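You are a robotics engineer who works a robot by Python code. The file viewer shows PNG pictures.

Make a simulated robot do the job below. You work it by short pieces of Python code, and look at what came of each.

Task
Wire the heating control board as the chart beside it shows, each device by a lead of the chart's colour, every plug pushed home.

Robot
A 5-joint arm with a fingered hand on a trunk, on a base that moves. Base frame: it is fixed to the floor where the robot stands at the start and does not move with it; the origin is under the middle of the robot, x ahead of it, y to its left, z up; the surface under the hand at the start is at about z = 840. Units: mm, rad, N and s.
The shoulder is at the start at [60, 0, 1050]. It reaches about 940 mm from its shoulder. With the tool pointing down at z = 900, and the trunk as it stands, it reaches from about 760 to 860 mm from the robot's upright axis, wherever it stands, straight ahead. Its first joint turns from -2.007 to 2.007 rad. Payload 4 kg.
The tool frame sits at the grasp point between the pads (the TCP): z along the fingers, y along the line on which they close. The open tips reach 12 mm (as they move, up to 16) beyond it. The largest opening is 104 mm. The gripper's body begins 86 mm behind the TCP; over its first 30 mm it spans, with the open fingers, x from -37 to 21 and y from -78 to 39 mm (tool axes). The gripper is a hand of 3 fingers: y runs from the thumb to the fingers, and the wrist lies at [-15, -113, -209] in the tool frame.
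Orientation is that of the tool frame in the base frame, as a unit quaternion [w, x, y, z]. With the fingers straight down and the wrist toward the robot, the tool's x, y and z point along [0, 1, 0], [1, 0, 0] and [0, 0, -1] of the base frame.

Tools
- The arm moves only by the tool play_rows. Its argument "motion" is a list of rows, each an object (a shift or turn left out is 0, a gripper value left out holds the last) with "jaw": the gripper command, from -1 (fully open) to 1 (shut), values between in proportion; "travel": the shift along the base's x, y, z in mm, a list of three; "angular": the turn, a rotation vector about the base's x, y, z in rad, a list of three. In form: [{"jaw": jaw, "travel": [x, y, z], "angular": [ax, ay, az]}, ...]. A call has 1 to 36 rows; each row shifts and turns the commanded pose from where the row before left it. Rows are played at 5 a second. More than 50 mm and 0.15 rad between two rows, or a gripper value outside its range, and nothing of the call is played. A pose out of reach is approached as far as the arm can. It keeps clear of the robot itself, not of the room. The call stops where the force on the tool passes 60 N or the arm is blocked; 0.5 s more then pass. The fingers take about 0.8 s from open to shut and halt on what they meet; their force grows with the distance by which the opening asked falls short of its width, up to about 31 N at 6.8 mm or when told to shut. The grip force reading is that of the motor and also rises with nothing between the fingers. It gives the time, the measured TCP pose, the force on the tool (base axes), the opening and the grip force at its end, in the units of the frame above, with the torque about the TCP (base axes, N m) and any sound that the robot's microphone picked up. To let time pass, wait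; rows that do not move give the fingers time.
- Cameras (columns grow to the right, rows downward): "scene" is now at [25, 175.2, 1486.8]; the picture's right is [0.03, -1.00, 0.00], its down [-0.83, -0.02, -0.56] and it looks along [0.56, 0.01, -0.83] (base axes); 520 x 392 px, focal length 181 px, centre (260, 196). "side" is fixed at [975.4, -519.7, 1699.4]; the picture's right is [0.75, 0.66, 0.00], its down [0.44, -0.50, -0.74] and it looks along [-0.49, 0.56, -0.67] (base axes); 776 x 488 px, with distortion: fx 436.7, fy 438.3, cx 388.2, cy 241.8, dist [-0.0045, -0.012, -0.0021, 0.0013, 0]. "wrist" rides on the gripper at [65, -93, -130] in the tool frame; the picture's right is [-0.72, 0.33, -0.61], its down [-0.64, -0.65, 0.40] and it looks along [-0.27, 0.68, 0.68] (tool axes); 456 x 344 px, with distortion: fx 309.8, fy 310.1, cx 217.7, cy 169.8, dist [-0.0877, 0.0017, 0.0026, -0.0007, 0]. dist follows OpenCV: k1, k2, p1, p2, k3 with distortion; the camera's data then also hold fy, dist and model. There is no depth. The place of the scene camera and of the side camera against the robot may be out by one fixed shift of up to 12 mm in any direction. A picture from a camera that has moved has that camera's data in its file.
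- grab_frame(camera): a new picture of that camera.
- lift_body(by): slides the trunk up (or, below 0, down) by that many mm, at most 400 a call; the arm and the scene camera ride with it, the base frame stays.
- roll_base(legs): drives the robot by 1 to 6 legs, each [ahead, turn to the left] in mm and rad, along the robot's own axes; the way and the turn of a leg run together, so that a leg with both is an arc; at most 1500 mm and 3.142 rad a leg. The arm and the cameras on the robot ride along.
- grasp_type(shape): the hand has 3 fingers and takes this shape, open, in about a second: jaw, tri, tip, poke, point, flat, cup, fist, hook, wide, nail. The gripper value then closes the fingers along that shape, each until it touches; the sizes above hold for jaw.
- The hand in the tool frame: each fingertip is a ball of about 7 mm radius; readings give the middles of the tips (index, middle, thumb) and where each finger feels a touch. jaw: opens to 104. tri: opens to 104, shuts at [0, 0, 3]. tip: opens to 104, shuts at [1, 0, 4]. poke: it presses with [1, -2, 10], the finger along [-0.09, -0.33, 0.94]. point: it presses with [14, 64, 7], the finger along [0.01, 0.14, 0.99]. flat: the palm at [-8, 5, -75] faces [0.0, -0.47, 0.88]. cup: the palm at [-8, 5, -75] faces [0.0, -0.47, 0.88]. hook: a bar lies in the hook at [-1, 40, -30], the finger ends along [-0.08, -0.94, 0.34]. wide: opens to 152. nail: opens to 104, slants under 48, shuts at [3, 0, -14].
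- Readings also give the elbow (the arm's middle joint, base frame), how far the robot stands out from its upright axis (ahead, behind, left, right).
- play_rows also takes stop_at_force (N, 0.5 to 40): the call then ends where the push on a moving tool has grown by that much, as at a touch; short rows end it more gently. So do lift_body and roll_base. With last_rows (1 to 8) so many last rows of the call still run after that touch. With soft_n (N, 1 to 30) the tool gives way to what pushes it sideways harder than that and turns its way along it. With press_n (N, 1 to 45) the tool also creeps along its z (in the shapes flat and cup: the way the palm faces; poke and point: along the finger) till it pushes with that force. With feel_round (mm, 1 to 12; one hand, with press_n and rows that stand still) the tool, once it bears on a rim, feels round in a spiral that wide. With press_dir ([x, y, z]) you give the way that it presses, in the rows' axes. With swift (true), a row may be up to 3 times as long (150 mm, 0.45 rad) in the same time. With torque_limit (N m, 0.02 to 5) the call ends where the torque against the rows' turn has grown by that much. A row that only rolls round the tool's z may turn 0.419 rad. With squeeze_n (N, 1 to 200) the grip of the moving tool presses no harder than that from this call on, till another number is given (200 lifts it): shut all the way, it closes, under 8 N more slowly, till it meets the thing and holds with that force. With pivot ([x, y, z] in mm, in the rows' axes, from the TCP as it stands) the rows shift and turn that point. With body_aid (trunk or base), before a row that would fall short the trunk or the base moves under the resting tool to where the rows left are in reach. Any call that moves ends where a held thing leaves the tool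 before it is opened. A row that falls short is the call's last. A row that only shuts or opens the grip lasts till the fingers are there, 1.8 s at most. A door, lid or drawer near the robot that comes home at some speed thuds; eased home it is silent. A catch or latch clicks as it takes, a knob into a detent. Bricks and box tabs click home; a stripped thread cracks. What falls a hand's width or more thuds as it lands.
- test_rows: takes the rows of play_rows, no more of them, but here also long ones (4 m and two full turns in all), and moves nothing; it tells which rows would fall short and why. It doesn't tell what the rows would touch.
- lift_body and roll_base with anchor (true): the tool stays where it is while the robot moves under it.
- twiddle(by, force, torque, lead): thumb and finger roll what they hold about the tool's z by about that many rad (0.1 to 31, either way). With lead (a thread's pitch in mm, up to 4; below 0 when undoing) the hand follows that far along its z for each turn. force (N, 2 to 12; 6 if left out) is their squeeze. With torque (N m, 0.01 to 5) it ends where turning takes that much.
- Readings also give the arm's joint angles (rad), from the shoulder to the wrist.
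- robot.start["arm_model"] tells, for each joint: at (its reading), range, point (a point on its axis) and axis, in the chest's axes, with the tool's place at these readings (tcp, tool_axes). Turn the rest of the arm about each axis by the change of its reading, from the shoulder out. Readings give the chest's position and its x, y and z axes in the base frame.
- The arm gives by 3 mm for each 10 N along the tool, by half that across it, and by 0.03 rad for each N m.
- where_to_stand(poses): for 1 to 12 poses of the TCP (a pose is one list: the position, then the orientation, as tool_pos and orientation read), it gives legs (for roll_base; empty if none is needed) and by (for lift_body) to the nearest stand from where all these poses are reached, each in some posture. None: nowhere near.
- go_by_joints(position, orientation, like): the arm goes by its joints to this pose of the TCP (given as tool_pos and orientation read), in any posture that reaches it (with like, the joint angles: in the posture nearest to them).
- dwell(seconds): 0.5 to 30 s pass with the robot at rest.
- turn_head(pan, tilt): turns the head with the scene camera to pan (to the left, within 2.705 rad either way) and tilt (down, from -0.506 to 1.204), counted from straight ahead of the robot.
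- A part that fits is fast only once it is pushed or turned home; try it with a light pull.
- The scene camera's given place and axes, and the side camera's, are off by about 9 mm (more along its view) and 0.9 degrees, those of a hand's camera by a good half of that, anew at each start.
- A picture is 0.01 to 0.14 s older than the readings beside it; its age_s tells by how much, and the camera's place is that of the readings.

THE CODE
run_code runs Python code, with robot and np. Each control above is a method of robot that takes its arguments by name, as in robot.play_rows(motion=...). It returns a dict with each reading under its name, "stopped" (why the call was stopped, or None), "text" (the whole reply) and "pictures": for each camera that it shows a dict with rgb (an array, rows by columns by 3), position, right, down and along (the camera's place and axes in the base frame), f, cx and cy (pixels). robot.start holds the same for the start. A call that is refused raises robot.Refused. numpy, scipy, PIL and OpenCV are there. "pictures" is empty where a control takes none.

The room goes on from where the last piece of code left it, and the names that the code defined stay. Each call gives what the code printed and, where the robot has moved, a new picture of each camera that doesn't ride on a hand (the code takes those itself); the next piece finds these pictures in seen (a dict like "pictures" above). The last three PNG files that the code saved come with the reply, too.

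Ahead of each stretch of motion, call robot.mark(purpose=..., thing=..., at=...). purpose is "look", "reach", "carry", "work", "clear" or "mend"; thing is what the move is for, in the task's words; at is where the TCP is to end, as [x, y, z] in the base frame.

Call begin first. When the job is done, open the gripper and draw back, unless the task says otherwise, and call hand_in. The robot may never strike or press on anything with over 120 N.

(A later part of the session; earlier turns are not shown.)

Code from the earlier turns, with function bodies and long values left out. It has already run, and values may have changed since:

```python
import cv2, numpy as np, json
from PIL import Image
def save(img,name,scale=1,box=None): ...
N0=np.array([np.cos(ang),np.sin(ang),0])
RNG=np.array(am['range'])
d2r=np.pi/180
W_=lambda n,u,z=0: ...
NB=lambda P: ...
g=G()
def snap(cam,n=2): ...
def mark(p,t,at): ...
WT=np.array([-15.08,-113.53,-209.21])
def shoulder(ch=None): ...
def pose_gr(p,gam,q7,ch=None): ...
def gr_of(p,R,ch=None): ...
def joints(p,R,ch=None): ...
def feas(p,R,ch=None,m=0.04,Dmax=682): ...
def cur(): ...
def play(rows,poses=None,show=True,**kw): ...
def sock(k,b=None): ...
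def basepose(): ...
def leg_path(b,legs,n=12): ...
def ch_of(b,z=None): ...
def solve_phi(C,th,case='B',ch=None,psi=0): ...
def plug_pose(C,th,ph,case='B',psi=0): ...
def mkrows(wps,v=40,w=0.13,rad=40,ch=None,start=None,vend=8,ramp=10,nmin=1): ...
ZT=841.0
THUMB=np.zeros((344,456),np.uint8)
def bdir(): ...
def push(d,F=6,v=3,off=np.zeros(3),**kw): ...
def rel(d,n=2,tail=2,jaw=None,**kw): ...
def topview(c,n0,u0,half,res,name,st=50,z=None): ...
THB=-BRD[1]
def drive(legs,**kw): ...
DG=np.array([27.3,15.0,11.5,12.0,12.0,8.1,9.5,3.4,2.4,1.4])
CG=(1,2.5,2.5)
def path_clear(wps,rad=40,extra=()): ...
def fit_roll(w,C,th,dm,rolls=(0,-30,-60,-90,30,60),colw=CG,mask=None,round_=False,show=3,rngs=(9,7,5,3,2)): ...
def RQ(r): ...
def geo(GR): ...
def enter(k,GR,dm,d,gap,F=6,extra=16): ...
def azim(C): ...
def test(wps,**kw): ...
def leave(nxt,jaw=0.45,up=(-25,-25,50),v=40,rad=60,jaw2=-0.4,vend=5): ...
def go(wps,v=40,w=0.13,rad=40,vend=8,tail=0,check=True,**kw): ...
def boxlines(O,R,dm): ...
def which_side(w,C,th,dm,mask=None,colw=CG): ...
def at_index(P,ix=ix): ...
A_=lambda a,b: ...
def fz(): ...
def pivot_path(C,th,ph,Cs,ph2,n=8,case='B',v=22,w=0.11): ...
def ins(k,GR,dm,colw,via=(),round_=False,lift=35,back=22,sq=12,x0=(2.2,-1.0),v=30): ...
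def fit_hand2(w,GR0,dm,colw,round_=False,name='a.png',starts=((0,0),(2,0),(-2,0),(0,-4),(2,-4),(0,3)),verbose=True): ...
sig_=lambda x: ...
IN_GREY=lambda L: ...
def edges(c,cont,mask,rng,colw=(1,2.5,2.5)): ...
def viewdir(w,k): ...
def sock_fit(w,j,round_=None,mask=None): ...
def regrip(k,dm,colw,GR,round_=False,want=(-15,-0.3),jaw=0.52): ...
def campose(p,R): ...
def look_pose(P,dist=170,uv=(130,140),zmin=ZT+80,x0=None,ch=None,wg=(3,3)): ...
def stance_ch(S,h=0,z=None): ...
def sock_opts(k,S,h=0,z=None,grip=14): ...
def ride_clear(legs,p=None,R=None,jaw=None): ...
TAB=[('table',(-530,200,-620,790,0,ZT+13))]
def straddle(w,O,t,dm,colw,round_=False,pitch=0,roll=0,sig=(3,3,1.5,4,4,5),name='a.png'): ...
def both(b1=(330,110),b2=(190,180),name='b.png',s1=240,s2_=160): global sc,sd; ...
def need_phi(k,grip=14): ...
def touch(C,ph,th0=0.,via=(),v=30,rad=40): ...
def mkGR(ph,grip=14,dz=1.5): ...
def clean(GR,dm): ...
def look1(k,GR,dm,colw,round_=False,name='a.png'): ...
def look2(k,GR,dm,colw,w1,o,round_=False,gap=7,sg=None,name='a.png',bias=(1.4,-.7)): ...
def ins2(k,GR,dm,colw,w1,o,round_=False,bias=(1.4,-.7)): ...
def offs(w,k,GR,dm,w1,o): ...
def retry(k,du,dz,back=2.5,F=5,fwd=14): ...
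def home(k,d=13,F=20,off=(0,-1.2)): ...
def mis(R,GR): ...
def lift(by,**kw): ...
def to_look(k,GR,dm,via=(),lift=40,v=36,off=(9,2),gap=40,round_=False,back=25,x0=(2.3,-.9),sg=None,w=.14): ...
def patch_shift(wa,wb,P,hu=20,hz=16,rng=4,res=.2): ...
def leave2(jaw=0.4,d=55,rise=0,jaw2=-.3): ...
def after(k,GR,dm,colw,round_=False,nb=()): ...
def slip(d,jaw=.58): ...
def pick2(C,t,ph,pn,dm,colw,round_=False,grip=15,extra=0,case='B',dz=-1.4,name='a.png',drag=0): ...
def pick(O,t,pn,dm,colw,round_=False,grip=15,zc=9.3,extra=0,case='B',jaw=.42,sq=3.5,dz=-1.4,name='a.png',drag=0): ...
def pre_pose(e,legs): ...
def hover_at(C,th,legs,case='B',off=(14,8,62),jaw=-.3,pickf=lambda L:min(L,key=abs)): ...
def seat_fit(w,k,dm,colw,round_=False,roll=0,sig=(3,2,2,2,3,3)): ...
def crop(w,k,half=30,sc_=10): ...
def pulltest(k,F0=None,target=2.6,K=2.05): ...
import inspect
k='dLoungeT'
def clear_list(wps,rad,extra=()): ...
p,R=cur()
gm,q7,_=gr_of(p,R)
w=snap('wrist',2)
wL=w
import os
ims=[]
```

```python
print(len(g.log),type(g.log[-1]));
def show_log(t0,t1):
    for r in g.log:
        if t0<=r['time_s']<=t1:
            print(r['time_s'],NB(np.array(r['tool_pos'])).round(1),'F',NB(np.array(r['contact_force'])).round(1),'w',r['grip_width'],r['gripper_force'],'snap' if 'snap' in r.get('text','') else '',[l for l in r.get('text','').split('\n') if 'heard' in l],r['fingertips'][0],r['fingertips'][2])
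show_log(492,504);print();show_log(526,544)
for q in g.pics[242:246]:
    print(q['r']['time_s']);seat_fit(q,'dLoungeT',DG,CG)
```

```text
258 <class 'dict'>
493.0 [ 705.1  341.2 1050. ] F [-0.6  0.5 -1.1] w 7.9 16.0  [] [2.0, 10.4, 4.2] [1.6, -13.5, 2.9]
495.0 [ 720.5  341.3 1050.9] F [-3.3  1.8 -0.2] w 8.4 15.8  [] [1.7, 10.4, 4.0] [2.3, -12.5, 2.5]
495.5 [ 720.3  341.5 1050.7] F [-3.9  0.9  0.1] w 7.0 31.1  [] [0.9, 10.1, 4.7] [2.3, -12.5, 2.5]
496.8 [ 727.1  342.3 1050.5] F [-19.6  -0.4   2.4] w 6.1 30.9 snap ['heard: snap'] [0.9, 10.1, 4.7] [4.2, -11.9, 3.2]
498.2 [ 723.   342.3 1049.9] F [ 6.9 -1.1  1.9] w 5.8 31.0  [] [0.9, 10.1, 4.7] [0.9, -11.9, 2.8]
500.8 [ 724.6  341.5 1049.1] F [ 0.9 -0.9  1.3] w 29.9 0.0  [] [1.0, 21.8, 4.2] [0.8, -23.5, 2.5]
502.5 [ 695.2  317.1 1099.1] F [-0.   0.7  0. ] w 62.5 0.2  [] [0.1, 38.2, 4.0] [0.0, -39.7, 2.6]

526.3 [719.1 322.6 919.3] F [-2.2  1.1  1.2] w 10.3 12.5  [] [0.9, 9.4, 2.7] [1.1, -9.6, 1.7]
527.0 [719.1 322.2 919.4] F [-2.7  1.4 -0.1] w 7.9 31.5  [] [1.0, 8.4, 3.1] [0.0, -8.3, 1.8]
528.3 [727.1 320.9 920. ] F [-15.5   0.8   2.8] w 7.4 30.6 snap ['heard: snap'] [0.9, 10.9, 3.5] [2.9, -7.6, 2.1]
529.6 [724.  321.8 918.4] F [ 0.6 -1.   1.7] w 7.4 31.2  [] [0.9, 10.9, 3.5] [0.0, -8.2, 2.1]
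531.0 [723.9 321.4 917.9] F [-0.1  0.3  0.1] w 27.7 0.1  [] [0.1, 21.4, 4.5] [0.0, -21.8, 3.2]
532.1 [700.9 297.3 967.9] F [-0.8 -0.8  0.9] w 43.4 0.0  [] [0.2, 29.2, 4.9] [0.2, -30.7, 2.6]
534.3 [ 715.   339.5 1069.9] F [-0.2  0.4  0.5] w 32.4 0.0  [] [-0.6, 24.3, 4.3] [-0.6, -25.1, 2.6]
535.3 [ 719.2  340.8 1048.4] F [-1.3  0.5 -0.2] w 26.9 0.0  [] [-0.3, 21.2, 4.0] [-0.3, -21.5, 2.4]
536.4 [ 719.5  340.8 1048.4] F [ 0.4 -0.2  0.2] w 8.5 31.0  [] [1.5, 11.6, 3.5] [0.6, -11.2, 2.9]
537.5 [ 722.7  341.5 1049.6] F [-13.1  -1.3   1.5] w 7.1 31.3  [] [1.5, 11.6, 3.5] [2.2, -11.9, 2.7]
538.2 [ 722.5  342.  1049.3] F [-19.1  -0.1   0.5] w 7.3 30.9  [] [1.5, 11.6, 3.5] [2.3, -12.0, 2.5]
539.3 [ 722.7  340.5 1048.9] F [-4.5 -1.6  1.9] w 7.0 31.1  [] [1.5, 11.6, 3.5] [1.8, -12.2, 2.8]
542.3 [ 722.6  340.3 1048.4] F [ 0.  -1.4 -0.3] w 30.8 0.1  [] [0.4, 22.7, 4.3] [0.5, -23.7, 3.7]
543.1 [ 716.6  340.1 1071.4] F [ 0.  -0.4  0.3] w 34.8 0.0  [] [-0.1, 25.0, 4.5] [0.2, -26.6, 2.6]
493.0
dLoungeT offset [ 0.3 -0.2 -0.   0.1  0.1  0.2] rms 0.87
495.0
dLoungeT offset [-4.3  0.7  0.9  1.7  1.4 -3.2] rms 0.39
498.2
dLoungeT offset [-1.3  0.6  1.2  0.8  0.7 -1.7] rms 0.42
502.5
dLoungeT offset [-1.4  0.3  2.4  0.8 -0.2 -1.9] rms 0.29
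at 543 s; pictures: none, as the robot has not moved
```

```python
for i,r in enumerate(g.log):
    if 'heard' in r.get('text',''):
        print('---')
        for r2 in g.log[max(0,i-3):i+3]:
            print(r2['time_s'],NB(np.array(r2['tool_pos'])).round(1),'F',NB(np.array(r2['contact_force'])).round(1),'T',np.round(NB(np.array(r2['torque'])),2),'w',r2['grip_width'],r2['gripper_force'],[l for l in r2.get('text','').split('\n') if 'heard' in l])
```

```text
---
103.9 [622.5 430.8 851.9] F [ 0.   0.1 -0.4] T [-0.01  0.    0.01] w 6.7 30.8 []
106.2 [703.  521.1 919.4] F [ 0.4  0.4 -0.8] T [ 0.01 -0.   -0.01] w 6.6 30.7 []
108.4 [720.4 523.1 918.7] F [-1.7  1.   1.2] T [ 0.01 -0.01  0.02] w 6.5 30.4 []
110.3 [726.2 523.2 920.6] F [-7.2  1.3 -0.1] T [0.01 0.02 0.09] w 6.6 30.6 ['heard: snap']
111.4 [725.1 523.7 919.8] F [ 6.3 -1.4 -0.6] T [ 0.   -0.04  0.01] w 6.0 31.1 []
113.8 [724.9 524.  920.1] F [ 0.6 -0.6 -0.8] T [ 0.01 -0.01  0.02] w 29.1 0.1 []
---
115.1 [700.8 498.4 961.5] F [-0.8  1.4  1.2] T [-0.01 -0.02  0.  ] w 84.6 0.1 []
117.8 [ 722.   676.2 1048.2] F [0.2 0.2 0.8] T [-0.01 -0.02  0.03] w 27.8 0.1 []
120.0 [ 724.   675.6 1048.1] F [-0.1  0.2  0.1] T [0.01 0.02 0.01] w 5.6 30.8 []
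122.0 [ 727.8  675.9 1048.6] F [-8.8  2.3  0.3] T [0.03 0.02 0.08] w 6.1 31.2 ['heard: snap']
123.2 [ 726.5  674.9 1048.1] F [7.4 1.6 0. ] T [0.02 0.   0.06] w 5.7 30.8 []
125.4 [ 726.3  676.2 1049.1] F [-0.1 -0.5 -0.2] T [ 0.03 -0.    0.02] w 32.0 0.0 []
---
146.5 [ 322.9  414.  1454.1] F [ 0.1  0.9 -0.9] T [ 0.    0.   -0.01] w 5.1 14.2 []
150.6 [ 664.   264.4 1455.4] F [0.2 1.  0.1] T [ 0.01 -0.01 -0.02] w 6.0 14.1 []
158.1 [ 672.3  345.1 1401.4] F [ 0.   0.3 -0.3] T [-0.01  0.03  0.03] w 6.0 14.1 []
162.1 [ 673.1  577.9 1048.8] F [-0.  -0.1  0.6] T [ 0.02 -0.02 -0.03] w 2.0 31.3 ['heard: thud']
165.3 [684.8 202.9 914.4] F [ 1.5 -0.8 -0.9] T [ 0.03 -0.03  0.02] w 66.9 0.1 []
166.8 [704.  197.8 854.1] F [-0.4 -0.2  0.9] T [0.   0.01 0.01] w 30.9 0.1 []
---
236.6 [ 723.6  592.8 1046.8] F [0.4 0.1 0.3] T [ 0.01  0.02 -0.01] w 25.8 0.2 []
237.3 [ 721.4  592.4 1048.5] F [ 1.  -0.5  0.8] T [0. 0. 0.] w 25.8 0.1 []
238.8 [ 720.3  592.6 1049. ] F [-1.  -0.8  0.5] T [-0.01 -0.02  0.01] w 6.8 31.0 []
240.3 [ 727.5  593.3 1049.3] F [-16.5   0.2   0.8] T [0.   0.08 0.08] w 6.8 30.8 ['heard: snap']
241.6 [ 725.8  593.1 1047.5] F [3.7 0.1 1.2] T [ 0.   -0.02 -0.03] w 6.7 31.4 []
242.9 [ 724.1  593.6 1047.4] F [0.1 0.2 0.8] T [ 0.03  0.02 -0.01] w 31.5 0.0 []
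---
314.6 [722.8 371.7 919.6] F [-0.5  0.4 -0.2] T [ 0.01  0.02 -0.01] w 26.4 0.1 []
315.4 [715.9 372.8 918.6] F [ 0.4  0.  -0.7] T [-0.03  0.01 -0.03] w 26.4 0.0 []
317.1 [716.3 372.9 918.6] F [ 1.3 -1.3 -0.2] T [ 0.03 -0.01 -0.05] w 10.1 30.8 []
318.6 [722.6 374.9 918.8] F [-13.6   2.3   2.5] T [0.02 0.05 0.08] w 10.2 30.9 ['heard: snap']
319.8 [721.3 373.7 918. ] F [ 4.4 -1.5  2.2] T [ 0.05 -0.01 -0.01] w 9.6 30.8 []
321.5 [721.1 374.1 917.8] F [-0.5 -0.2  0.4] T [ 0.   -0.04  0.  ] w 28.9 0.1 []
---
370.1 [714.8 471.8 920.4] F [ 0.2 -0.1 -0.4] T [ 0.02 -0.01  0.04] w 9.2 11.4 []
372.0 [721.3 473.6 921.1] F [-4.5  0.8  1.1] T [0.02 0.01 0.04] w 8.1 12.1 []
372.6 [721.6 473.5 921.1] F [-4.6  0.3 -1. ] T [-0.04 -0.02  0.05] w 7.6 31.0 []
374.1 [727.9 473.3 920. ] F [-18.2  -1.2   2. ] T [0.   0.05 0.07] w 7.2 31.3 ['heard: snap']
375.4 [725.2 472.6 919.5] F [ 4.3 -1.6 -0.1] T [ 0.04  0.02 -0.02] w 6.3 30.9 []
377.1 [724.7 472.7 919.8] F [-0.1  0.  -0.1] T [-0.01 -0.02 -0.02] w 29.6 0.0 []
---
403.7 [ 707.9  504.  1045.7] F [ 0.4 -0.4 -0.1] T [0.   0.03 0.03] w 7.2 13.3 []
406.1 [ 719.1  502.6 1044. ] F [-2.2  0.3 -1.1] T [ 0.02 -0.04 -0.03] w 7.1 13.8 []
406.7 [ 719.5  502.2 1044.2] F [-2.5 -1.4 -1.2] T [-0.   -0.01  0.01] w 5.9 30.7 []
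407.9 [ 728.2  503.4 1044.7] F [-15.4  -2.3  -1.2] T [-0.01 -0.03  0.05] w 5.3 31.3 ['heard: snap']
409.2 [ 725.7  504.2 1043.8] F [ 3.2  0.5 -0.3] T [ 0.05  0.04 -0.02] w 4.9 31.2 []
411.3 [ 722.7  502.8 1043.2] F [-0.4 -0.  -0.1] T [ 0.02 -0.04  0.06] w 33.1 0.1 []
---
472.0 [720.3 422.2 921.3] F [ 0.5  0.1 -0.3] T [ 0.02  0.01 -0.01] w 20.3 0.0 []
472.8 [718.6 421.9 917.3] F [-0.3 -0.3 -1.5] T [ 0.02 -0.01  0.01] w 20.3 0.0 []
474.1 [718.6 422.2 917.2] F [-0.2 -0.5  0.1] T [ 0.01 -0.04  0.01] w 6.6 30.8 []
475.5 [725.6 423.4 918.1] F [-12.8   2.9   0.5] T [0.   0.03 0.06] w 7.1 31.1 ['heard: snap']
476.8 [724.5 422.6 918. ] F [ 5.6 -1.3  0.2] T [ 0.03  0.02 -0.03] w 6.2 31.5 []
478.4 [722.6 422.3 916.8] F [-0.4 -0.  -0.2] T [-0.04 -0.    0.02] w 29.4 0.0 []
---
493.0 [ 705.1  341.2 1050. ] F [-0.6  0.5 -1.1] T [ 0.03 -0.01  0.02] w 7.9 16.0 []
495.0 [ 720.5  341.3 1050.9] F [-3.3  1.8 -0.2] T [ 0.02  0.06 -0.01] w 8.4 15.8 []
495.5 [ 720.3  341.5 1050.7] F [-3.9  0.9  0.1] T [-0.01  0.    0.03] w 7.0 31.1 []
496.8 [ 727.1  342.3 1050.5] F [-19.6  -0.4   2.4] T [-0.09  0.06  0.05] w 6.1 30.9 ['heard: snap']
498.2 [ 723.   342.3 1049.9] F [ 6.9 -1.1  1.9] T [-0.01 -0.04  0.01] w 5.8 31.0 []
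500.8 [ 724.6  341.5 1049.1] F [ 0.9 -0.9  1.3] T [-0.01  0.    0.02] w 29.9 0.0 []
---
524.2 [706.9 323.5 921.4] F [-0.5 -0.6  0.4] T [-0.01 -0.01  0.  ] w 9.8 12.2 []
526.3 [719.1 322.6 919.3] F [-2.2  1.1  1.2] T [ 0.03 -0.    0.  ] w 10.3 12.5 []
527.0 [719.1 322.2 919.4] F [-2.7  1.4 -0.1] T [ 0.06 -0.01  0.03] w 7.9 31.5 []
528.3 [727.1 320.9 920. ] F [-15.5   0.8   2.8] T [0.03 0.03 0.05] w 7.4 30.6 ['heard: snap']
529.6 [724.  321.8 918.4] F [ 0.6 -1.   1.7] T [ 0.   -0.02  0.01] w 7.4 31.2 []
531.0 [723.9 321.4 917.9] F [-0.1  0.3  0.1] T [-0.04 -0.01 -0.02] w 27.7 0.1 []
at 543 s; pictures: none, as the robot has not moved
```

```python
pz,O_,R_=straddle(wL,sock(k)-bdir()*1.5,THB,DG,CG,sig=(3,2,2,3,3,4),name='c.png')
p,R=cur();gm,q7,_=gr_of(p,R);g.cmd=None;d=R_@(np.array([-15,0,0.0])-pz);print(NB(d))
mark('mend',g.thing,p+d+bdir()*3)
go([(p+d,gm,q7,.45)],v=14,vend=3)
play([{'jaw':1}],squeeze_n=200);g.cmd=None
w0=snap('wrist',2);i0=seat_fit(w0,k,DG,CG)
r=push(16,30,v=3.5);print(r['text'].split('\n')[-1])
w=snap('wrist',2);Image.fromarray(np.hstack([i0[:,:800],seat_fit(w,k,DG,CG)[:,:800]])).save('a.png');seat_fit(w,'dBathT',DG,CG);pass
```

```text
offset [ 0.7  0.5  1.8  2.5  0.  -2.7] rms 0.30 n 66 pinch in plug [-19.9   1.2  22.2] front [ 738.3  339.  1046.2]
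[  4.831  -0.543 -22.235]
t 544.2 stop: None | tcp nuz [ 722.6  340.6 1048. ] F nuz [0.2 0.6 0.5] w 28.5 gf 0.1 | base [ 215.3 -165.2 1214. ] -6.7 q [-0.997  0.686  1.679 -0.103 -0.904]
   >> joints allow a turn about the tool's z of: [0.0, 0.0]
   err nuz [ 1.2  1.  -1.2] rot [-0.1   0.05 -0.08]
t 545.7 stop: None | tcp nuz [ 722.7  340.4 1048.4] F nuz [2.2 1.  0.7] w 7.0 gf 31.5 | base [ 215.4 -165.2 1214.1] -6.7 q [-0.997  0.684  1.681 -0.106 -0.904]
   >> mean force: [0.35, 0.49, 0.41] | touch: [[0.4, 7.2, 4.2], -, [0.8, -8.1, 3.6]] | joints allow a turn about the tool's z of: [0.0, 0.0]
dLoungeT offset [-0.4  0.1  1.1  1.1 -1.   0.5] rms 0.40
t 547.0 stop: None | tcp nuz [ 725.5  342.  1051.6] F nuz [-24.9   1.3   2.3] w 7.6 gf 31.0 | base [ 211.4 -164.8 1212.5] -6.6 q [-0.988  0.698  1.651 -0.08  -0.899]
   >> touch: [[1.6, 6.0, 3.8], -, [3.4, -9.4, 2.7]] | joints allow a turn about the tool's z of: [0.0, 0.0]
   err nuz [-13.2   1.8   3.2] rot [-0.33  0.26  0.46]
head pan, tilt: [0.45, 0.902]
dLoungeT offset [ 0.2 -1.1  0.9  1.1  0.3  0.1] rms 0.48
dBathT offset [ 2.  -1.   0.7  1.4 -0.2 -0.4] rms 0.22
at 547 s; pictures: scene, side, c.png, a.png
```

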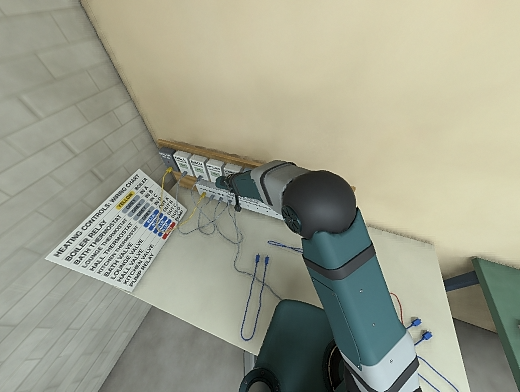

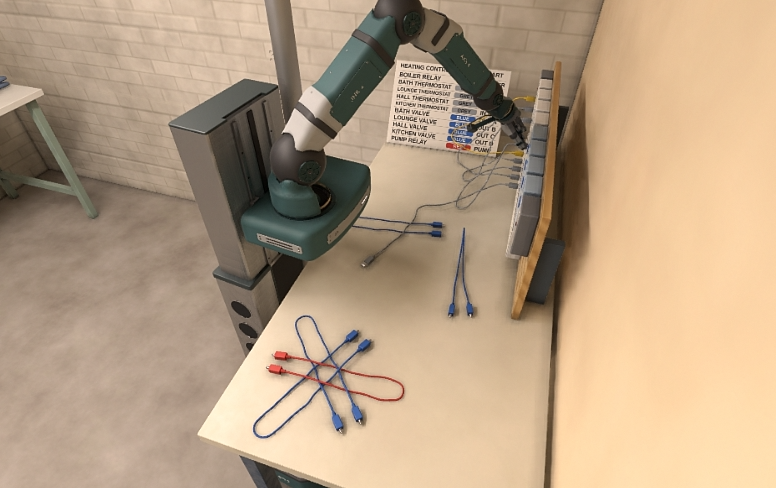

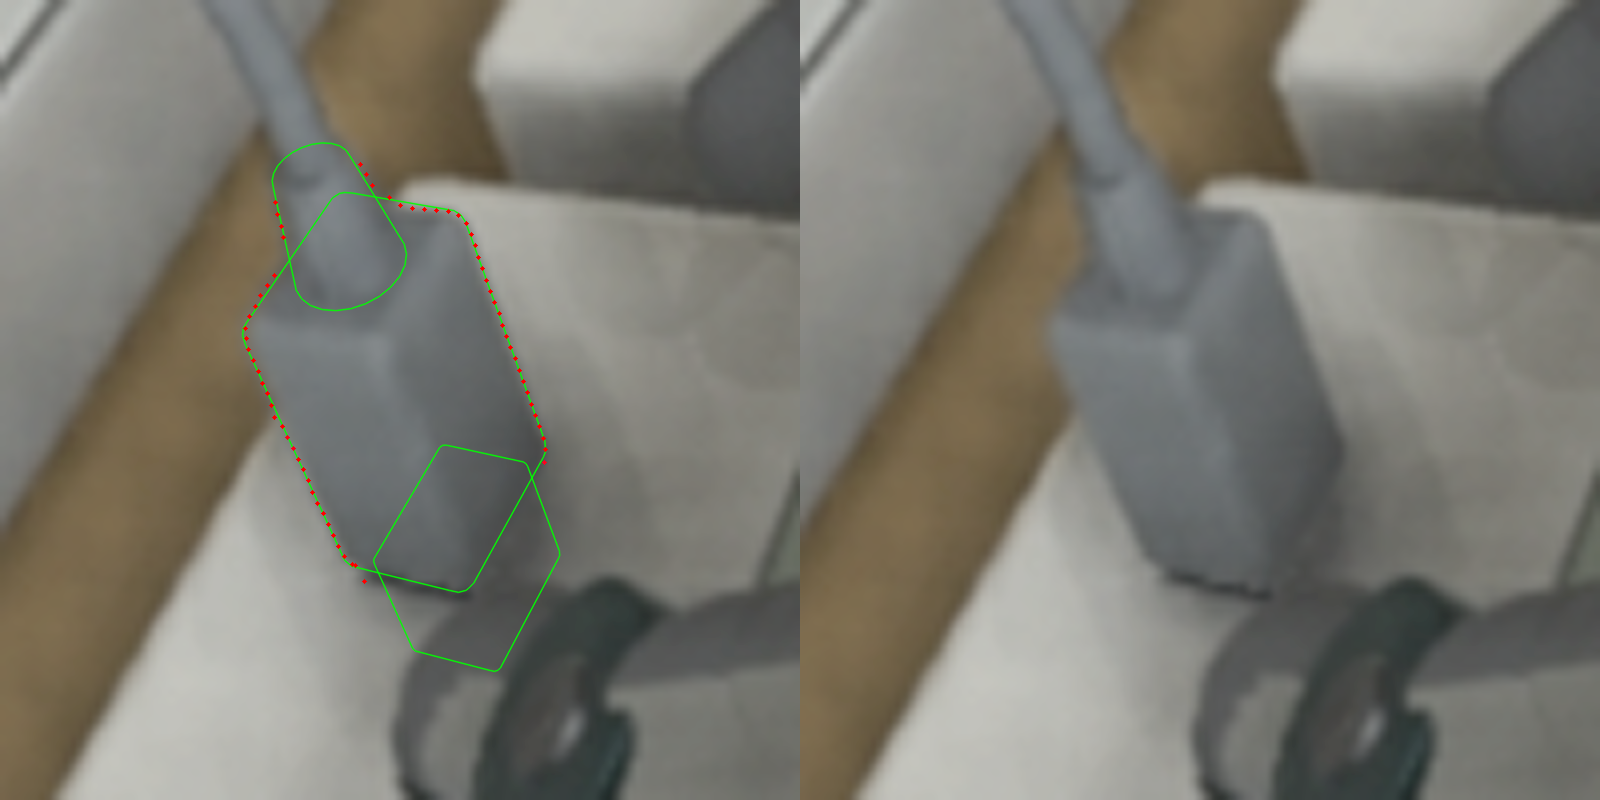

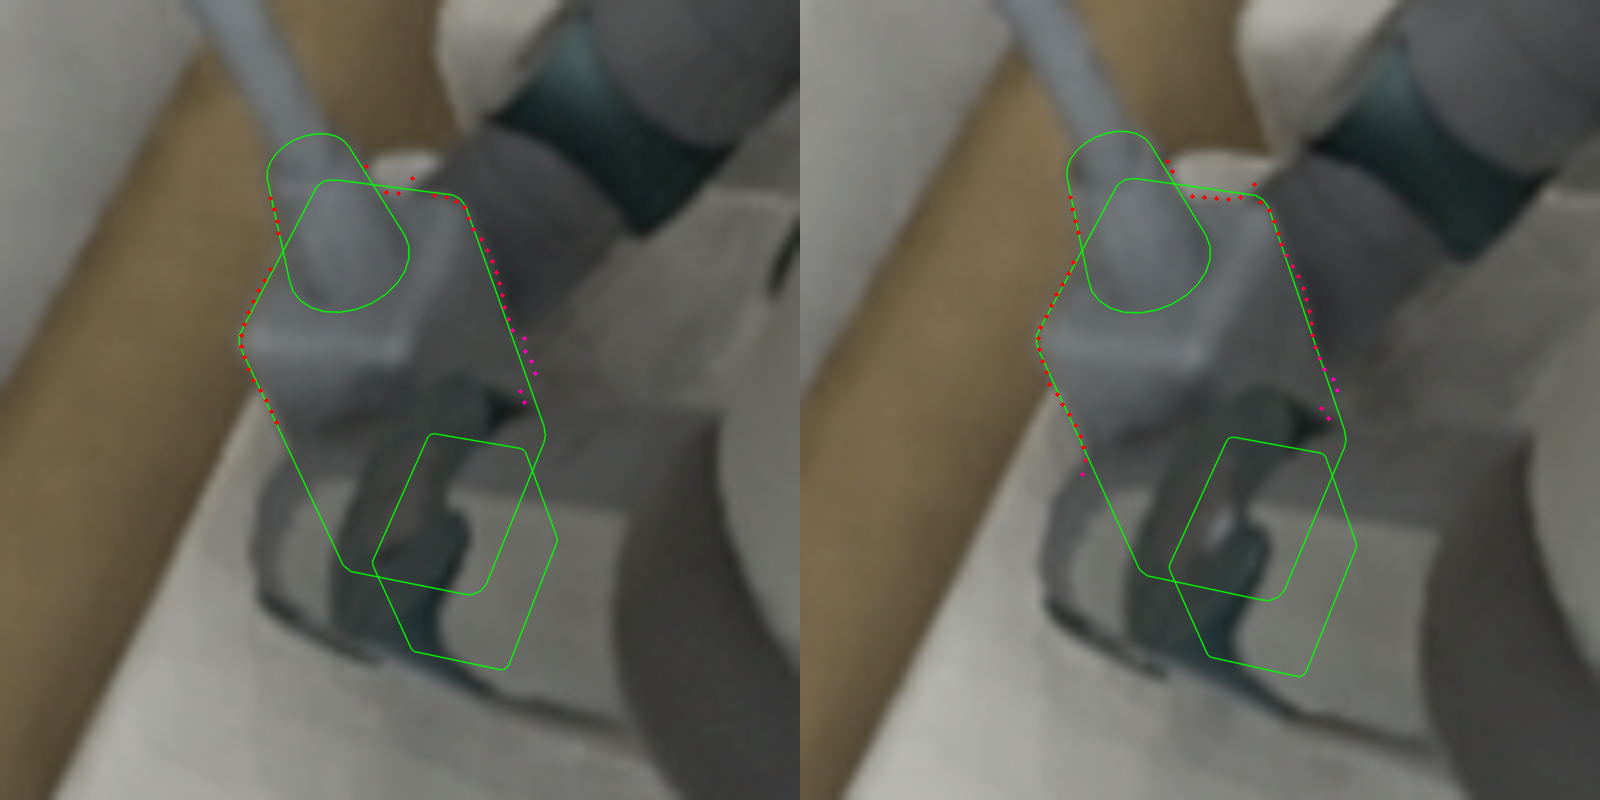

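```python
def near_pic(t): return min([q for q in g.pics if q['cam']=='wrist'],key=lambda q:abs(q['r']['time_s']-t))
print([(q['id'],q['r']['time_s'],NB(np.array(q['r']['tool_pos'])).round().astype(int).tolist(),q['r']['grip_width']) for q in g.pics if q['cam']=='wrist' and q['r']['grip_width']>20 and NB(np.array(q['r']['tool_pos']))[0]>680 and q['r']['tool_pos'][2]>900])
```

```text
[(42, 91.8, [706, 655, 1092], 81.4), (51, 115.1, [701, 498, 962], 84.6), (55, 126.7, [702, 649, 1091], 80.0), (68, 165.3, [685, 203, 914], 66.9), (123, 236.6, [724, 593, 1047], 25.8), (128, 244.0, [700, 568, 1099], 70.6), (164, 315.4, [716, 373, 919], 26.4), (165, 315.4, [716, 373, 919], 26.4), (171, 322.6, [693, 348, 967], 74.6), (196, 378.2, [698, 448, 968], 71.6), (212, 412.4, [695, 460, 1055], 66.5), (237, 480.0, [697, 396, 970], 44.7), (245, 502.5, [695, 317, 1099], 62.5), (256, 532.1, [701, 297, 968], 43.4), (257, 534.3, [715, 339, 1070], 32.4), (259, 543.1, [717, 340, 1071], 34.8)]
at 547 s; pictures: none, as the robot has not moved
```

```python
L=[(51,'hBoiler'),(55,'dBoiler'),(128,'dHallT'),(171,'hInC'),(196,'hInA'),(212,'dBathT'),(237,'hInB'),(245,'dLoungeT'),(256,'hInD'),(259,'dLoungeT')]
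ims=[]
for i,kk in L:
    im=crop(g.pics[i],kk,30,7).copy();cv2.putText(im,kk,(5,20),0,.7,(255,0,0),2);ims.append(im)
    seat_fit(g.pics[i],kk,DG,CG) if 'Boiler' not in kk else None
Image.fromarray(np.vstack([np.hstack(ims[:5]),np.hstack(ims[5:])])).save('a.png')
for i in (241,242,243): print(i,[(j,np.round(sock_fit(g.pics[i],j,mask=THUMB),2) if sock_fit(g.pics[i],j,mask=THUMB) is not None else None) for j in ('dKitT','dLoungeT','dLoungeV')])
```

```text
dHallT offset [-0.   0.5  2.4  0.5 -1.4  0.3] rms 0.20
hInC offset [ 1.3 -0.4  3.   1.2 -0.9 -0.9] rms 0.24
hInA offset [ 1.   0.6  3.1  0.9  0.3 -1. ] rms 0.27
dBathT offset [ 0.2 -0.2  0.  -1.3  0.2 -0.2] rms 0.27
hInB offset [ 0.9 -0.   1.7  0.8 -0.5 -0.3] rms 0.23
dLoungeT offset [-1.4  0.3  2.4  0.8 -0.2 -1.9] rms 0.29
hInD offset [ 0.7 -1.2  2.   1.2 -1.2 -0. ] rms 0.20
dLoungeT offset [-1.2 -0.   1.6  1.4  0.7 -2.1] rms 0.28
241 [('dKitT', None), ('dLoungeT', array([-0.37,  2.01,  0.02,  0.52])), ('dLoungeV', None)]
242 [('dKitT', array([ 7.59, -2.14,  0.31,  0.98])), ('dLoungeT', None), ('dLoungeV', None)]
243 [('dKitT', array([-3.26,  2.1 ,  0.16,  1.  ])), ('dLoungeT', None), ('dLoungeV', None)]
at 547 s; pictures: none, as the robot has not moved
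```

View a.png

```text
The path a.png is not an absolute path, it should start with `/`. Maybe you meant /a.png?
```

```python
Image.fromarray(np.vstack([np.hstack(ims[:5]),np.hstack(ims[5:])])).save('c.png');print(os.getcwd())
```

```text
/workdir/runs/start0
at 547 s; pictures: none, as the robot has not moved
```

View /workdir/runs/start0/c.png

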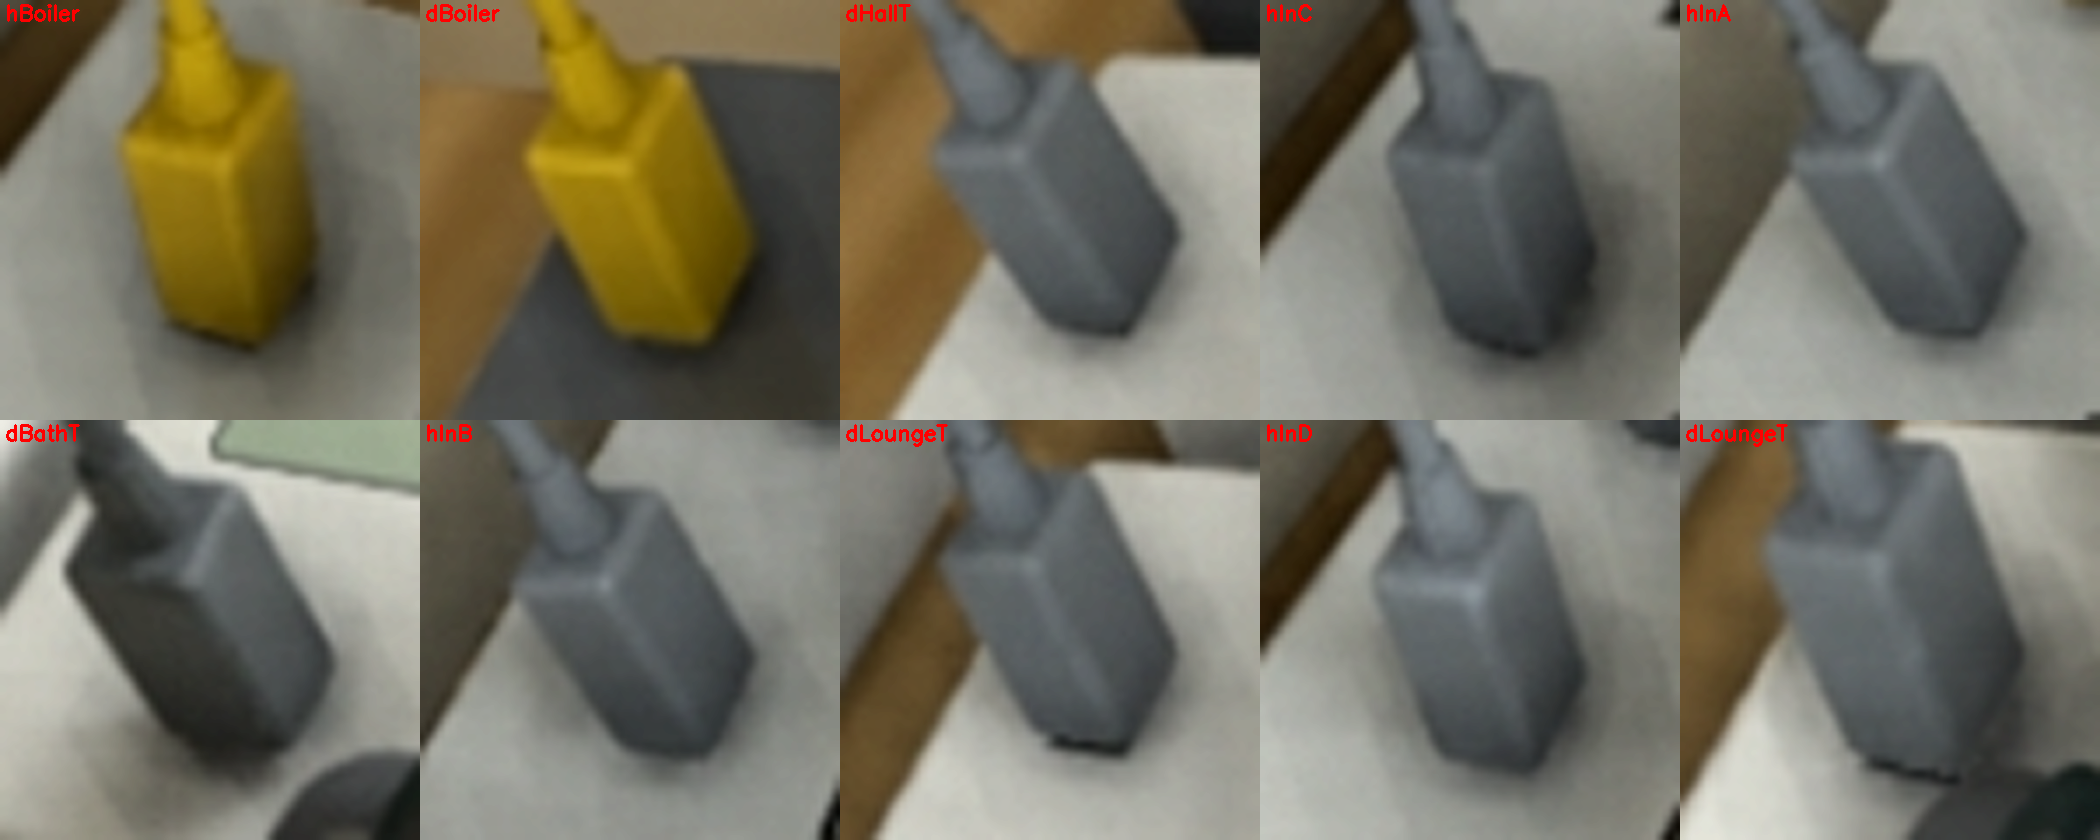

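```python
rel(-bdir()*11.5,3,1)
p,R=cur();mark('clear',g.thing,p+W_(-25,-25,50))
play([{'jaw':.45}],show=False);p,R=cur();gm,q7,_=gr_of(p,R);g.cmd=None
go([(p+W_(-8,0,24),gm,q7,.4),(p+W_(-40,-25,55),gm,q7,-.1)],v=28,rad=15,vend=14)
sd=snap('side',2);sc=snap('scene',2)
a=topview(sd,430,0,220,.5,None);b=topview(sc,430,0,220,.5,None);Image.fromarray(np.hstack([a,b])).save('a.png')
```

```text
t 548.2 stop: None | tcp nuz [ 724.   340.8 1050.6] F nuz [-3.5 -0.9  1.8] w 7.2 gf 31.5 | base [ 214.4 -164.2 1212. ] -6.7 q [-0.995  0.689  1.667 -0.094 -0.901]
   >> touch: [[1.4, 6.2, 4.4], -, [0.7, -8.5, 3.0]] | joints allow a turn about the tool's z of: [0.0, 0.0]
t 552.1 stop: None | tcp nuz [ 686.2  315.  1103.7] F nuz [-0.7  0.2 -0.3] w 56.6 gf 0.1 | base [ 214.9 -164.1 1212. ] -6.7 q [-1.016  0.489  1.834 -0.065 -0.901]
   >> joints allow a turn about the tool's z of: [0.0, 0.0]
   err nuz [ 2.  -1.1 -1.5] rot [ 0.11  0.01 -0.18]
at 552 s; pictures: scene, side, a.png
```

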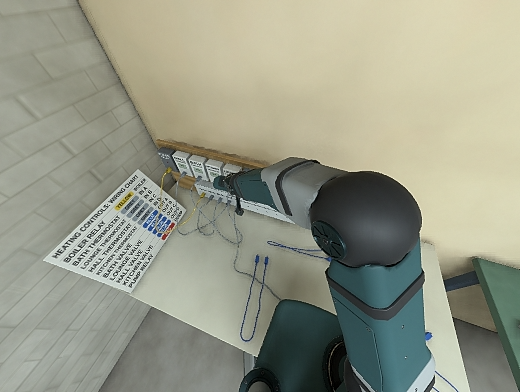

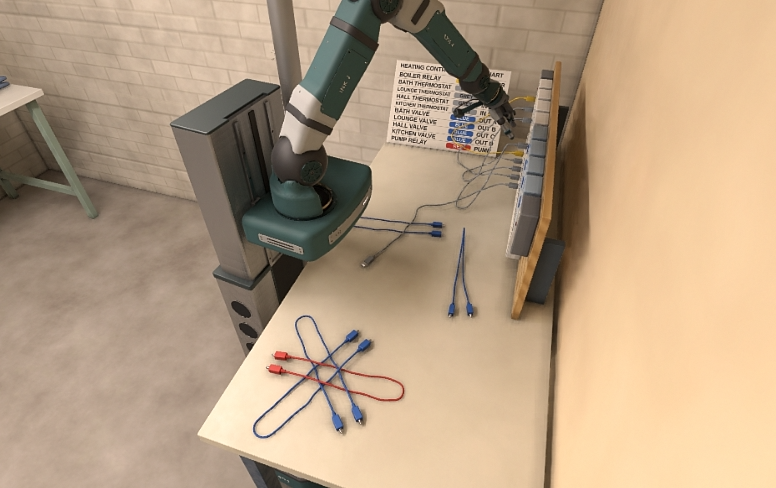

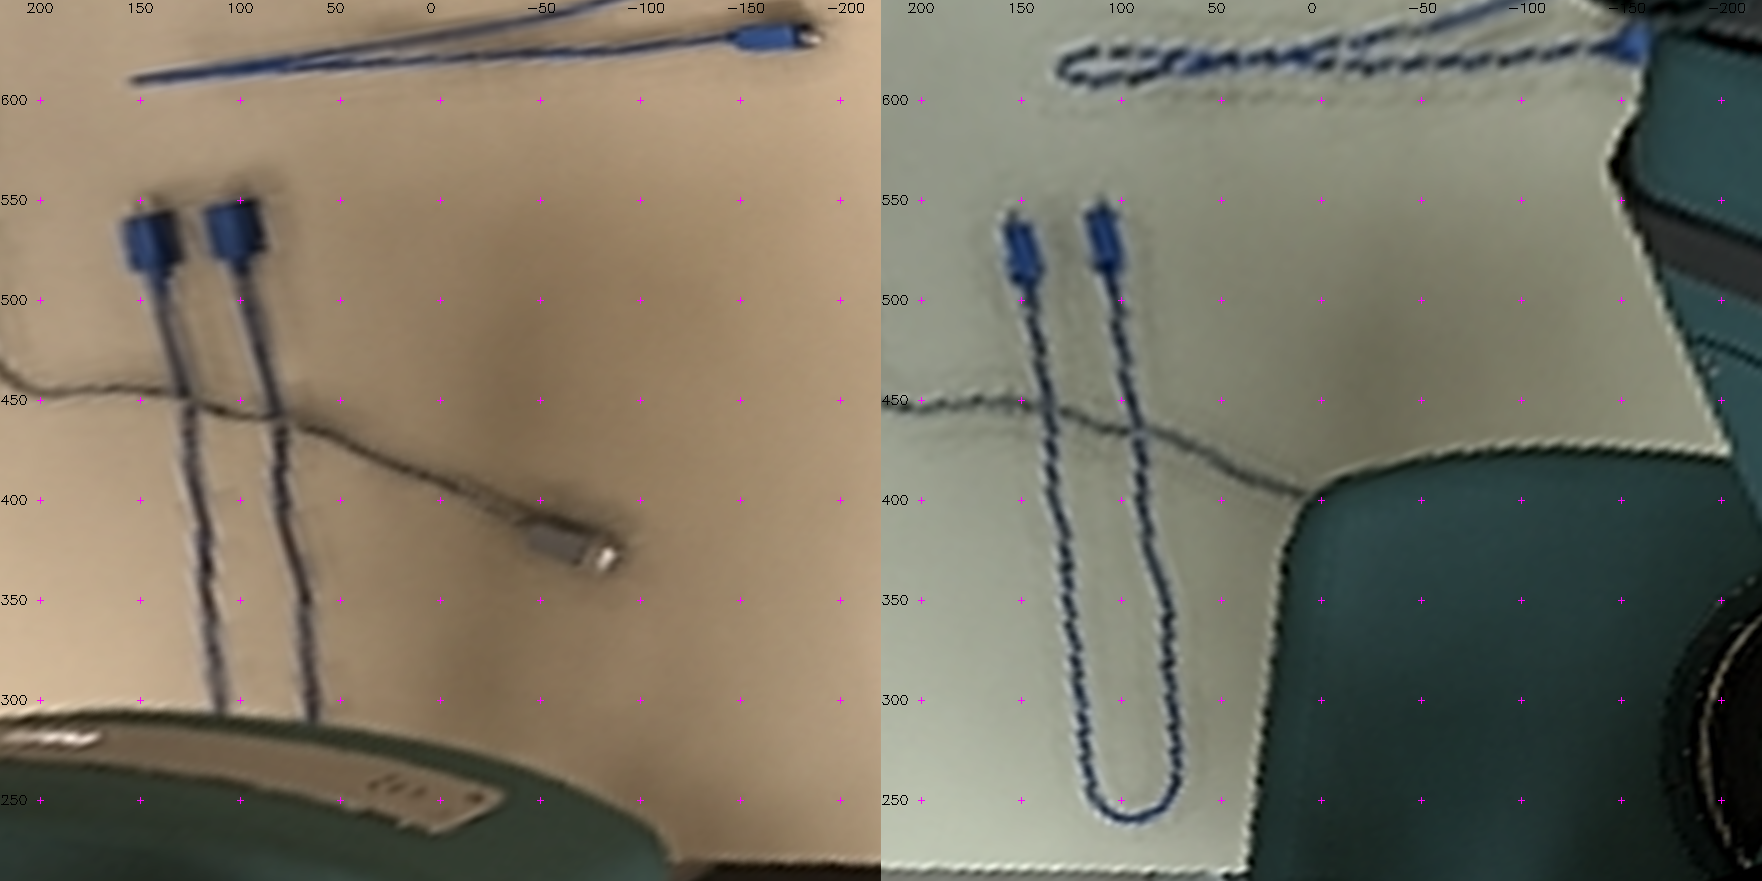

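```python
C=W_(374,-56,ZT+9.1);th=-110*d2r
for b in (220,260,285,320):
    legs=[[-b,0]];ch=ch_of(leg_path(basepose(),legs,1)[-1]);print(b,[(round(ph/d2r),joints(*plug_pose(C,th,ph),ch)[0].round(2),feas(*plug_pose(C,th,ph),ch),np.linalg.norm((plug_pose(C,th,ph)[0]+plug_pose(C,th,ph)[1]@WT-shoulder(ch))[:2]).round()) for ph in solve_phi(C,th,'B',ch)])
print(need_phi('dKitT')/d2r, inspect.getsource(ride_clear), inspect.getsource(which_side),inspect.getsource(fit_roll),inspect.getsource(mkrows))
```

```text
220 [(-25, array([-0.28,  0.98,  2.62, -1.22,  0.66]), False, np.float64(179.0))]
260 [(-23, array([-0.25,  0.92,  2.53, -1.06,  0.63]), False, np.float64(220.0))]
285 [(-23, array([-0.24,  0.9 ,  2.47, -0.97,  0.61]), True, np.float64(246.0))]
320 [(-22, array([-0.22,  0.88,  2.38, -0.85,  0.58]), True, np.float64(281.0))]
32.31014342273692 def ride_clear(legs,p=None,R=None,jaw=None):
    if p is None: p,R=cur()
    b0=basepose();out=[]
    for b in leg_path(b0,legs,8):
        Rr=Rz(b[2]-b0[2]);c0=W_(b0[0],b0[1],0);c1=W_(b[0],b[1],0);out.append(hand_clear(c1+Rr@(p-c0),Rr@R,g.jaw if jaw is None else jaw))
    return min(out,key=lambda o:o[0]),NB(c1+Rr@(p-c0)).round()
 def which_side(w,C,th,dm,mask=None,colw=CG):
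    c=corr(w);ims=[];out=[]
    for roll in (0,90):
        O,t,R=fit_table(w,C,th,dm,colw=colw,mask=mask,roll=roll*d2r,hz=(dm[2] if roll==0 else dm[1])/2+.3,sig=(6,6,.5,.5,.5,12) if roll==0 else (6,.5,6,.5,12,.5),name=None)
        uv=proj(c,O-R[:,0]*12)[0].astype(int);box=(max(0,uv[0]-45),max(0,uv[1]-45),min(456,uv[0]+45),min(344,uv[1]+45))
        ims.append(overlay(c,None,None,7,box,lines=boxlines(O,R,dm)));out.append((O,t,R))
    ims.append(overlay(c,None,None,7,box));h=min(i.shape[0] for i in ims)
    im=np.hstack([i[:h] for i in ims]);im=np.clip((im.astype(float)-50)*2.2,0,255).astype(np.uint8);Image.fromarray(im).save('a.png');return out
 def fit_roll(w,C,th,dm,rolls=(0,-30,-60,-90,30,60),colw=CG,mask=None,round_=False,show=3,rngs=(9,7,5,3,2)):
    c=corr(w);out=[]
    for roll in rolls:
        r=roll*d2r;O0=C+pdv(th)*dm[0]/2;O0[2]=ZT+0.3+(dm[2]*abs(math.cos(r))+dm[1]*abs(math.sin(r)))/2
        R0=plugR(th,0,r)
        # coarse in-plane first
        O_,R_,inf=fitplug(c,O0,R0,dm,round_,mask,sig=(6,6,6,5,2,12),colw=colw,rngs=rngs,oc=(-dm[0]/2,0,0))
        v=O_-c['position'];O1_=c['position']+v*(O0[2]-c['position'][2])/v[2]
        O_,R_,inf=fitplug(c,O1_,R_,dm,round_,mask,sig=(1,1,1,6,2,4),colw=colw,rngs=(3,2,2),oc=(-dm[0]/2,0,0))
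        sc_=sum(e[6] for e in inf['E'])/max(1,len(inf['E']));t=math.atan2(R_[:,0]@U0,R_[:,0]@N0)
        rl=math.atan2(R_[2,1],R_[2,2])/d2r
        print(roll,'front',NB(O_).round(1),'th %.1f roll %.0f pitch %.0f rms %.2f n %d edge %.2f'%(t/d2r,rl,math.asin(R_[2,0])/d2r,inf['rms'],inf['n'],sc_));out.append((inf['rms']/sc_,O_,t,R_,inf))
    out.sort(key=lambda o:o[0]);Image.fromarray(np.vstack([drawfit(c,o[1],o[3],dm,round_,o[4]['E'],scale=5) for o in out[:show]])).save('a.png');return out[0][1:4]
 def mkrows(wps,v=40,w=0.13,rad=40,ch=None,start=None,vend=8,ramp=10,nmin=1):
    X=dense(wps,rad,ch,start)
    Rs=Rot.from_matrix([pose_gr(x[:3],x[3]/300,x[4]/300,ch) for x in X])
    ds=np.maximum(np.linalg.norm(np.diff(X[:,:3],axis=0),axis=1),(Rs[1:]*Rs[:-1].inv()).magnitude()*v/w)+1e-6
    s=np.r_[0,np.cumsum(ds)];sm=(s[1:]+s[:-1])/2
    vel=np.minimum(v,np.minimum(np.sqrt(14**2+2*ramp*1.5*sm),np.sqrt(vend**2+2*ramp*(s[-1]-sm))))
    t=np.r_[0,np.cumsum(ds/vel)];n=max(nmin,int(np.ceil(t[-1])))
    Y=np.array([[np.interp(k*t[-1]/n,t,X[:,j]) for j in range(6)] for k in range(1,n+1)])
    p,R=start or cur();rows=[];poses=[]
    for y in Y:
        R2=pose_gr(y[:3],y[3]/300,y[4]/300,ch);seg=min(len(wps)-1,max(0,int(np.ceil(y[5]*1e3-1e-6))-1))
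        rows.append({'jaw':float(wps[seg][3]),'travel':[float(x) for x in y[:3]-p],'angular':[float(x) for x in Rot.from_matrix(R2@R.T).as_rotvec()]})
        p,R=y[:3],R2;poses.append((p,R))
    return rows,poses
at 552 s; pictures: none, as the robot has not moved
```

```python
g.thing='grey lead';legs=[[-290,0]];print(ride_clear(legs))
mark('reach',g.thing,C)
drive(legs)
e=hover_at(C,th,[[0,0]]);p,R=cur()
wps=[(np.r_[(p*.3+e[0]*.7)[:2],1010],)+e[1:],e];print(path_clear(wps,60,TAB))
go(wps,v=44,w=.145,rad=60,vend=6)
w=snap('wrist',2);save(w['rgb'],'b.png',2);out=which_side(w,C,th,DG)
```

```text
((42.5, 'dev', array([  0., -35.,   3.])), array([ 398.,  349., 1104.]))
t 553.9 stop: None | tcp nuz [ 397.6  347.9 1105.1] F nuz [-0.1 -0.4  0.9] w 56.6 gf 0.1 | base [ -75.1 -130.8 1213.6] -6.9 q [-1.014  0.489  1.836 -0.065 -0.902]
phi -23 joints (array([-0.241,  0.9  ,  2.448, -0.948,  0.603]), 306.5076096230693) wrist r 253.0
(40.1, 'table', array([  0., -40.,   3.]))
Traceback (most recent call last):
  File "code236", line 6, in <module>
    go(wps,v=44,w=.145,rad=60,vend=6)
    ~~^^^^^^^^^^^^^^^^^^^^^^^^^^^^^^^
  File "code106", line 4, in go
    if bad: raise Exception('infeasible rows %s of %d %s'%(bad,len(rows),joints(*poses[bad[0]])))
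            ^^^^^^^^^^^^^^^^^^^^^^^^^^^^^^^^^^^^^^^^^^^^^^^^^^^^^^^^^^^^^^^^^^^^^^^^^^^^^^^^^^^^^
Exception: infeasible rows [13, 14, 15, 16, 17, 18] of 19 (array([-0.45 ,  0.349,  2.557, -0.507,  0.582]), 272.1079559220382)
at 554 s; pictures: scene, side
```

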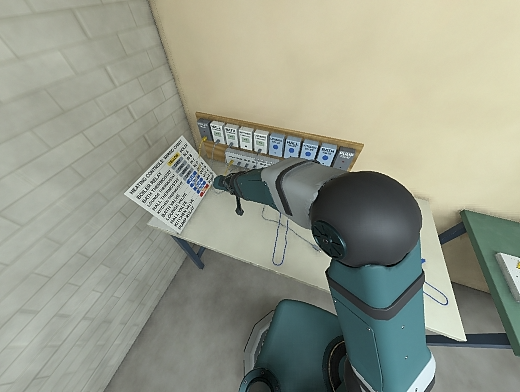

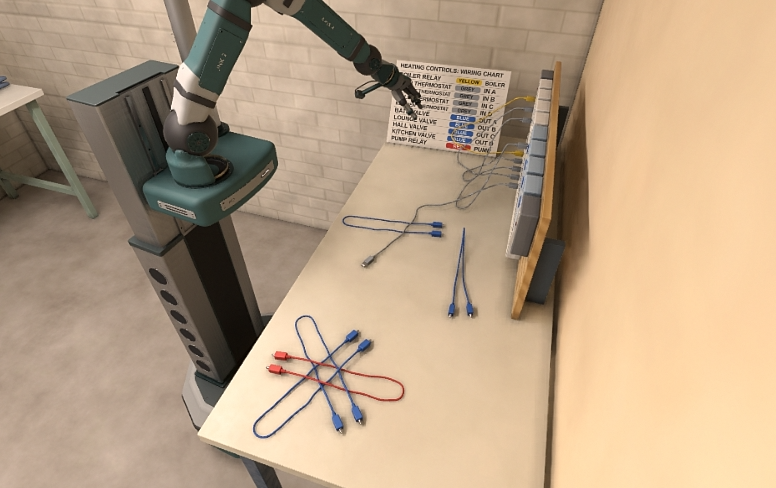

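```python
print(RNG)
for off,sh in [((14,8,50),0),((14,8,50),15),((14,8,55),25),((14,8,45),10)]:
    e=hover_at(C,th,[[0,0]],off=off);e=(e[0]+N0*sh,)+e[1:];Rr=pose_gr(*e[:3]);print(NB(e[0]).round(),joints(e[0],Rr),feas(e[0],Rr))
```

```text
[[-1.955  1.955]
 [-0.314  2.705]
 [ 0.     0.   ]
 [ 0.035  2.566]
 [ 0.     0.   ]
 [-2.007  2.007]
 [-3.002  3.002]]
phi -23 joints (array([-0.241,  0.9  ,  2.448, -0.948,  0.603]), 306.5076096230693) wrist r 253.0
[356. -85. 894.] (array([-0.174,  0.749,  2.578, -0.926,  0.603]), 265.285976531373) False
phi -23 joints (array([-0.241,  0.9  ,  2.448, -0.948,  0.603]), 306.5076096230693) wrist r 253.0
[371. -85. 894.] (array([-0.172,  0.745,  2.537, -0.882,  0.603]), 278.3099069695845) False
phi -23 joints (array([-0.241,  0.9  ,  2.448, -0.948,  0.603]), 306.5076096230693) wrist r 253.0
[380. -87. 898.] (array([-0.166,  0.726,  2.519, -0.844,  0.603]), 284.20808945749087) True
phi -23 joints (array([-0.241,  0.9  ,  2.448, -0.948,  0.603]), 306.5076096230693) wrist r 253.0
[367. -84. 889.] (array([-0.177,  0.765,  2.541, -0.905,  0.603]), 276.98976639795615) False
at 554 s; pictures: none, as the robot has not moved
```

```python
e=hover_at(C,th,[[0,0]],off=(14,8,55));e=(e[0]+N0*27,)+e[1:];p,R=cur()
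wps=[(W_(440,20,990),)+e[1:],e];print(path_clear(wps,80,TAB))
go(wps,v=44,w=.145,rad=80,vend=6)
w=snap('wrist',2);save(w['rgb'],'b.png',2);out=which_side(w,C,th,DG)
```

```text
phi -23 joints (array([-0.241,  0.9  ,  2.448, -0.948,  0.603]), 306.5076096230693) wrist r 253.0
(33.6, 'table', array([  0., -40.,   3.]))
t 558.3 stop: None | tcp nuz [384.3 -86.4 898. ] F nuz [-0.5 -1.   0. ] w 67.7 gf 0.1 | base [ -72.2 -129.6 1213.2] -6.9 q [-0.168  0.73   2.515 -0.845  0.606]
   >> joints allow a turn about the tool's z of: [0.0, 0.0]
   err nuz [ 2.1  0.8 -0.4] rot [ 0.04 -0.12  0.14]
plug front [372.2 -71.9 847. ] th -111.8 x [ 1.9  4.1 -0.   0.1  0.  -1.8] rms 0.34 n 116
plug front [370.3 -71.4 848.9] th -113.3 x [ 2.1  0.1 -2.6 -0.2 -3.3 -0. ] rms 0.71 n 93
at 558 s; pictures: scene, side, b.png, a.png
```

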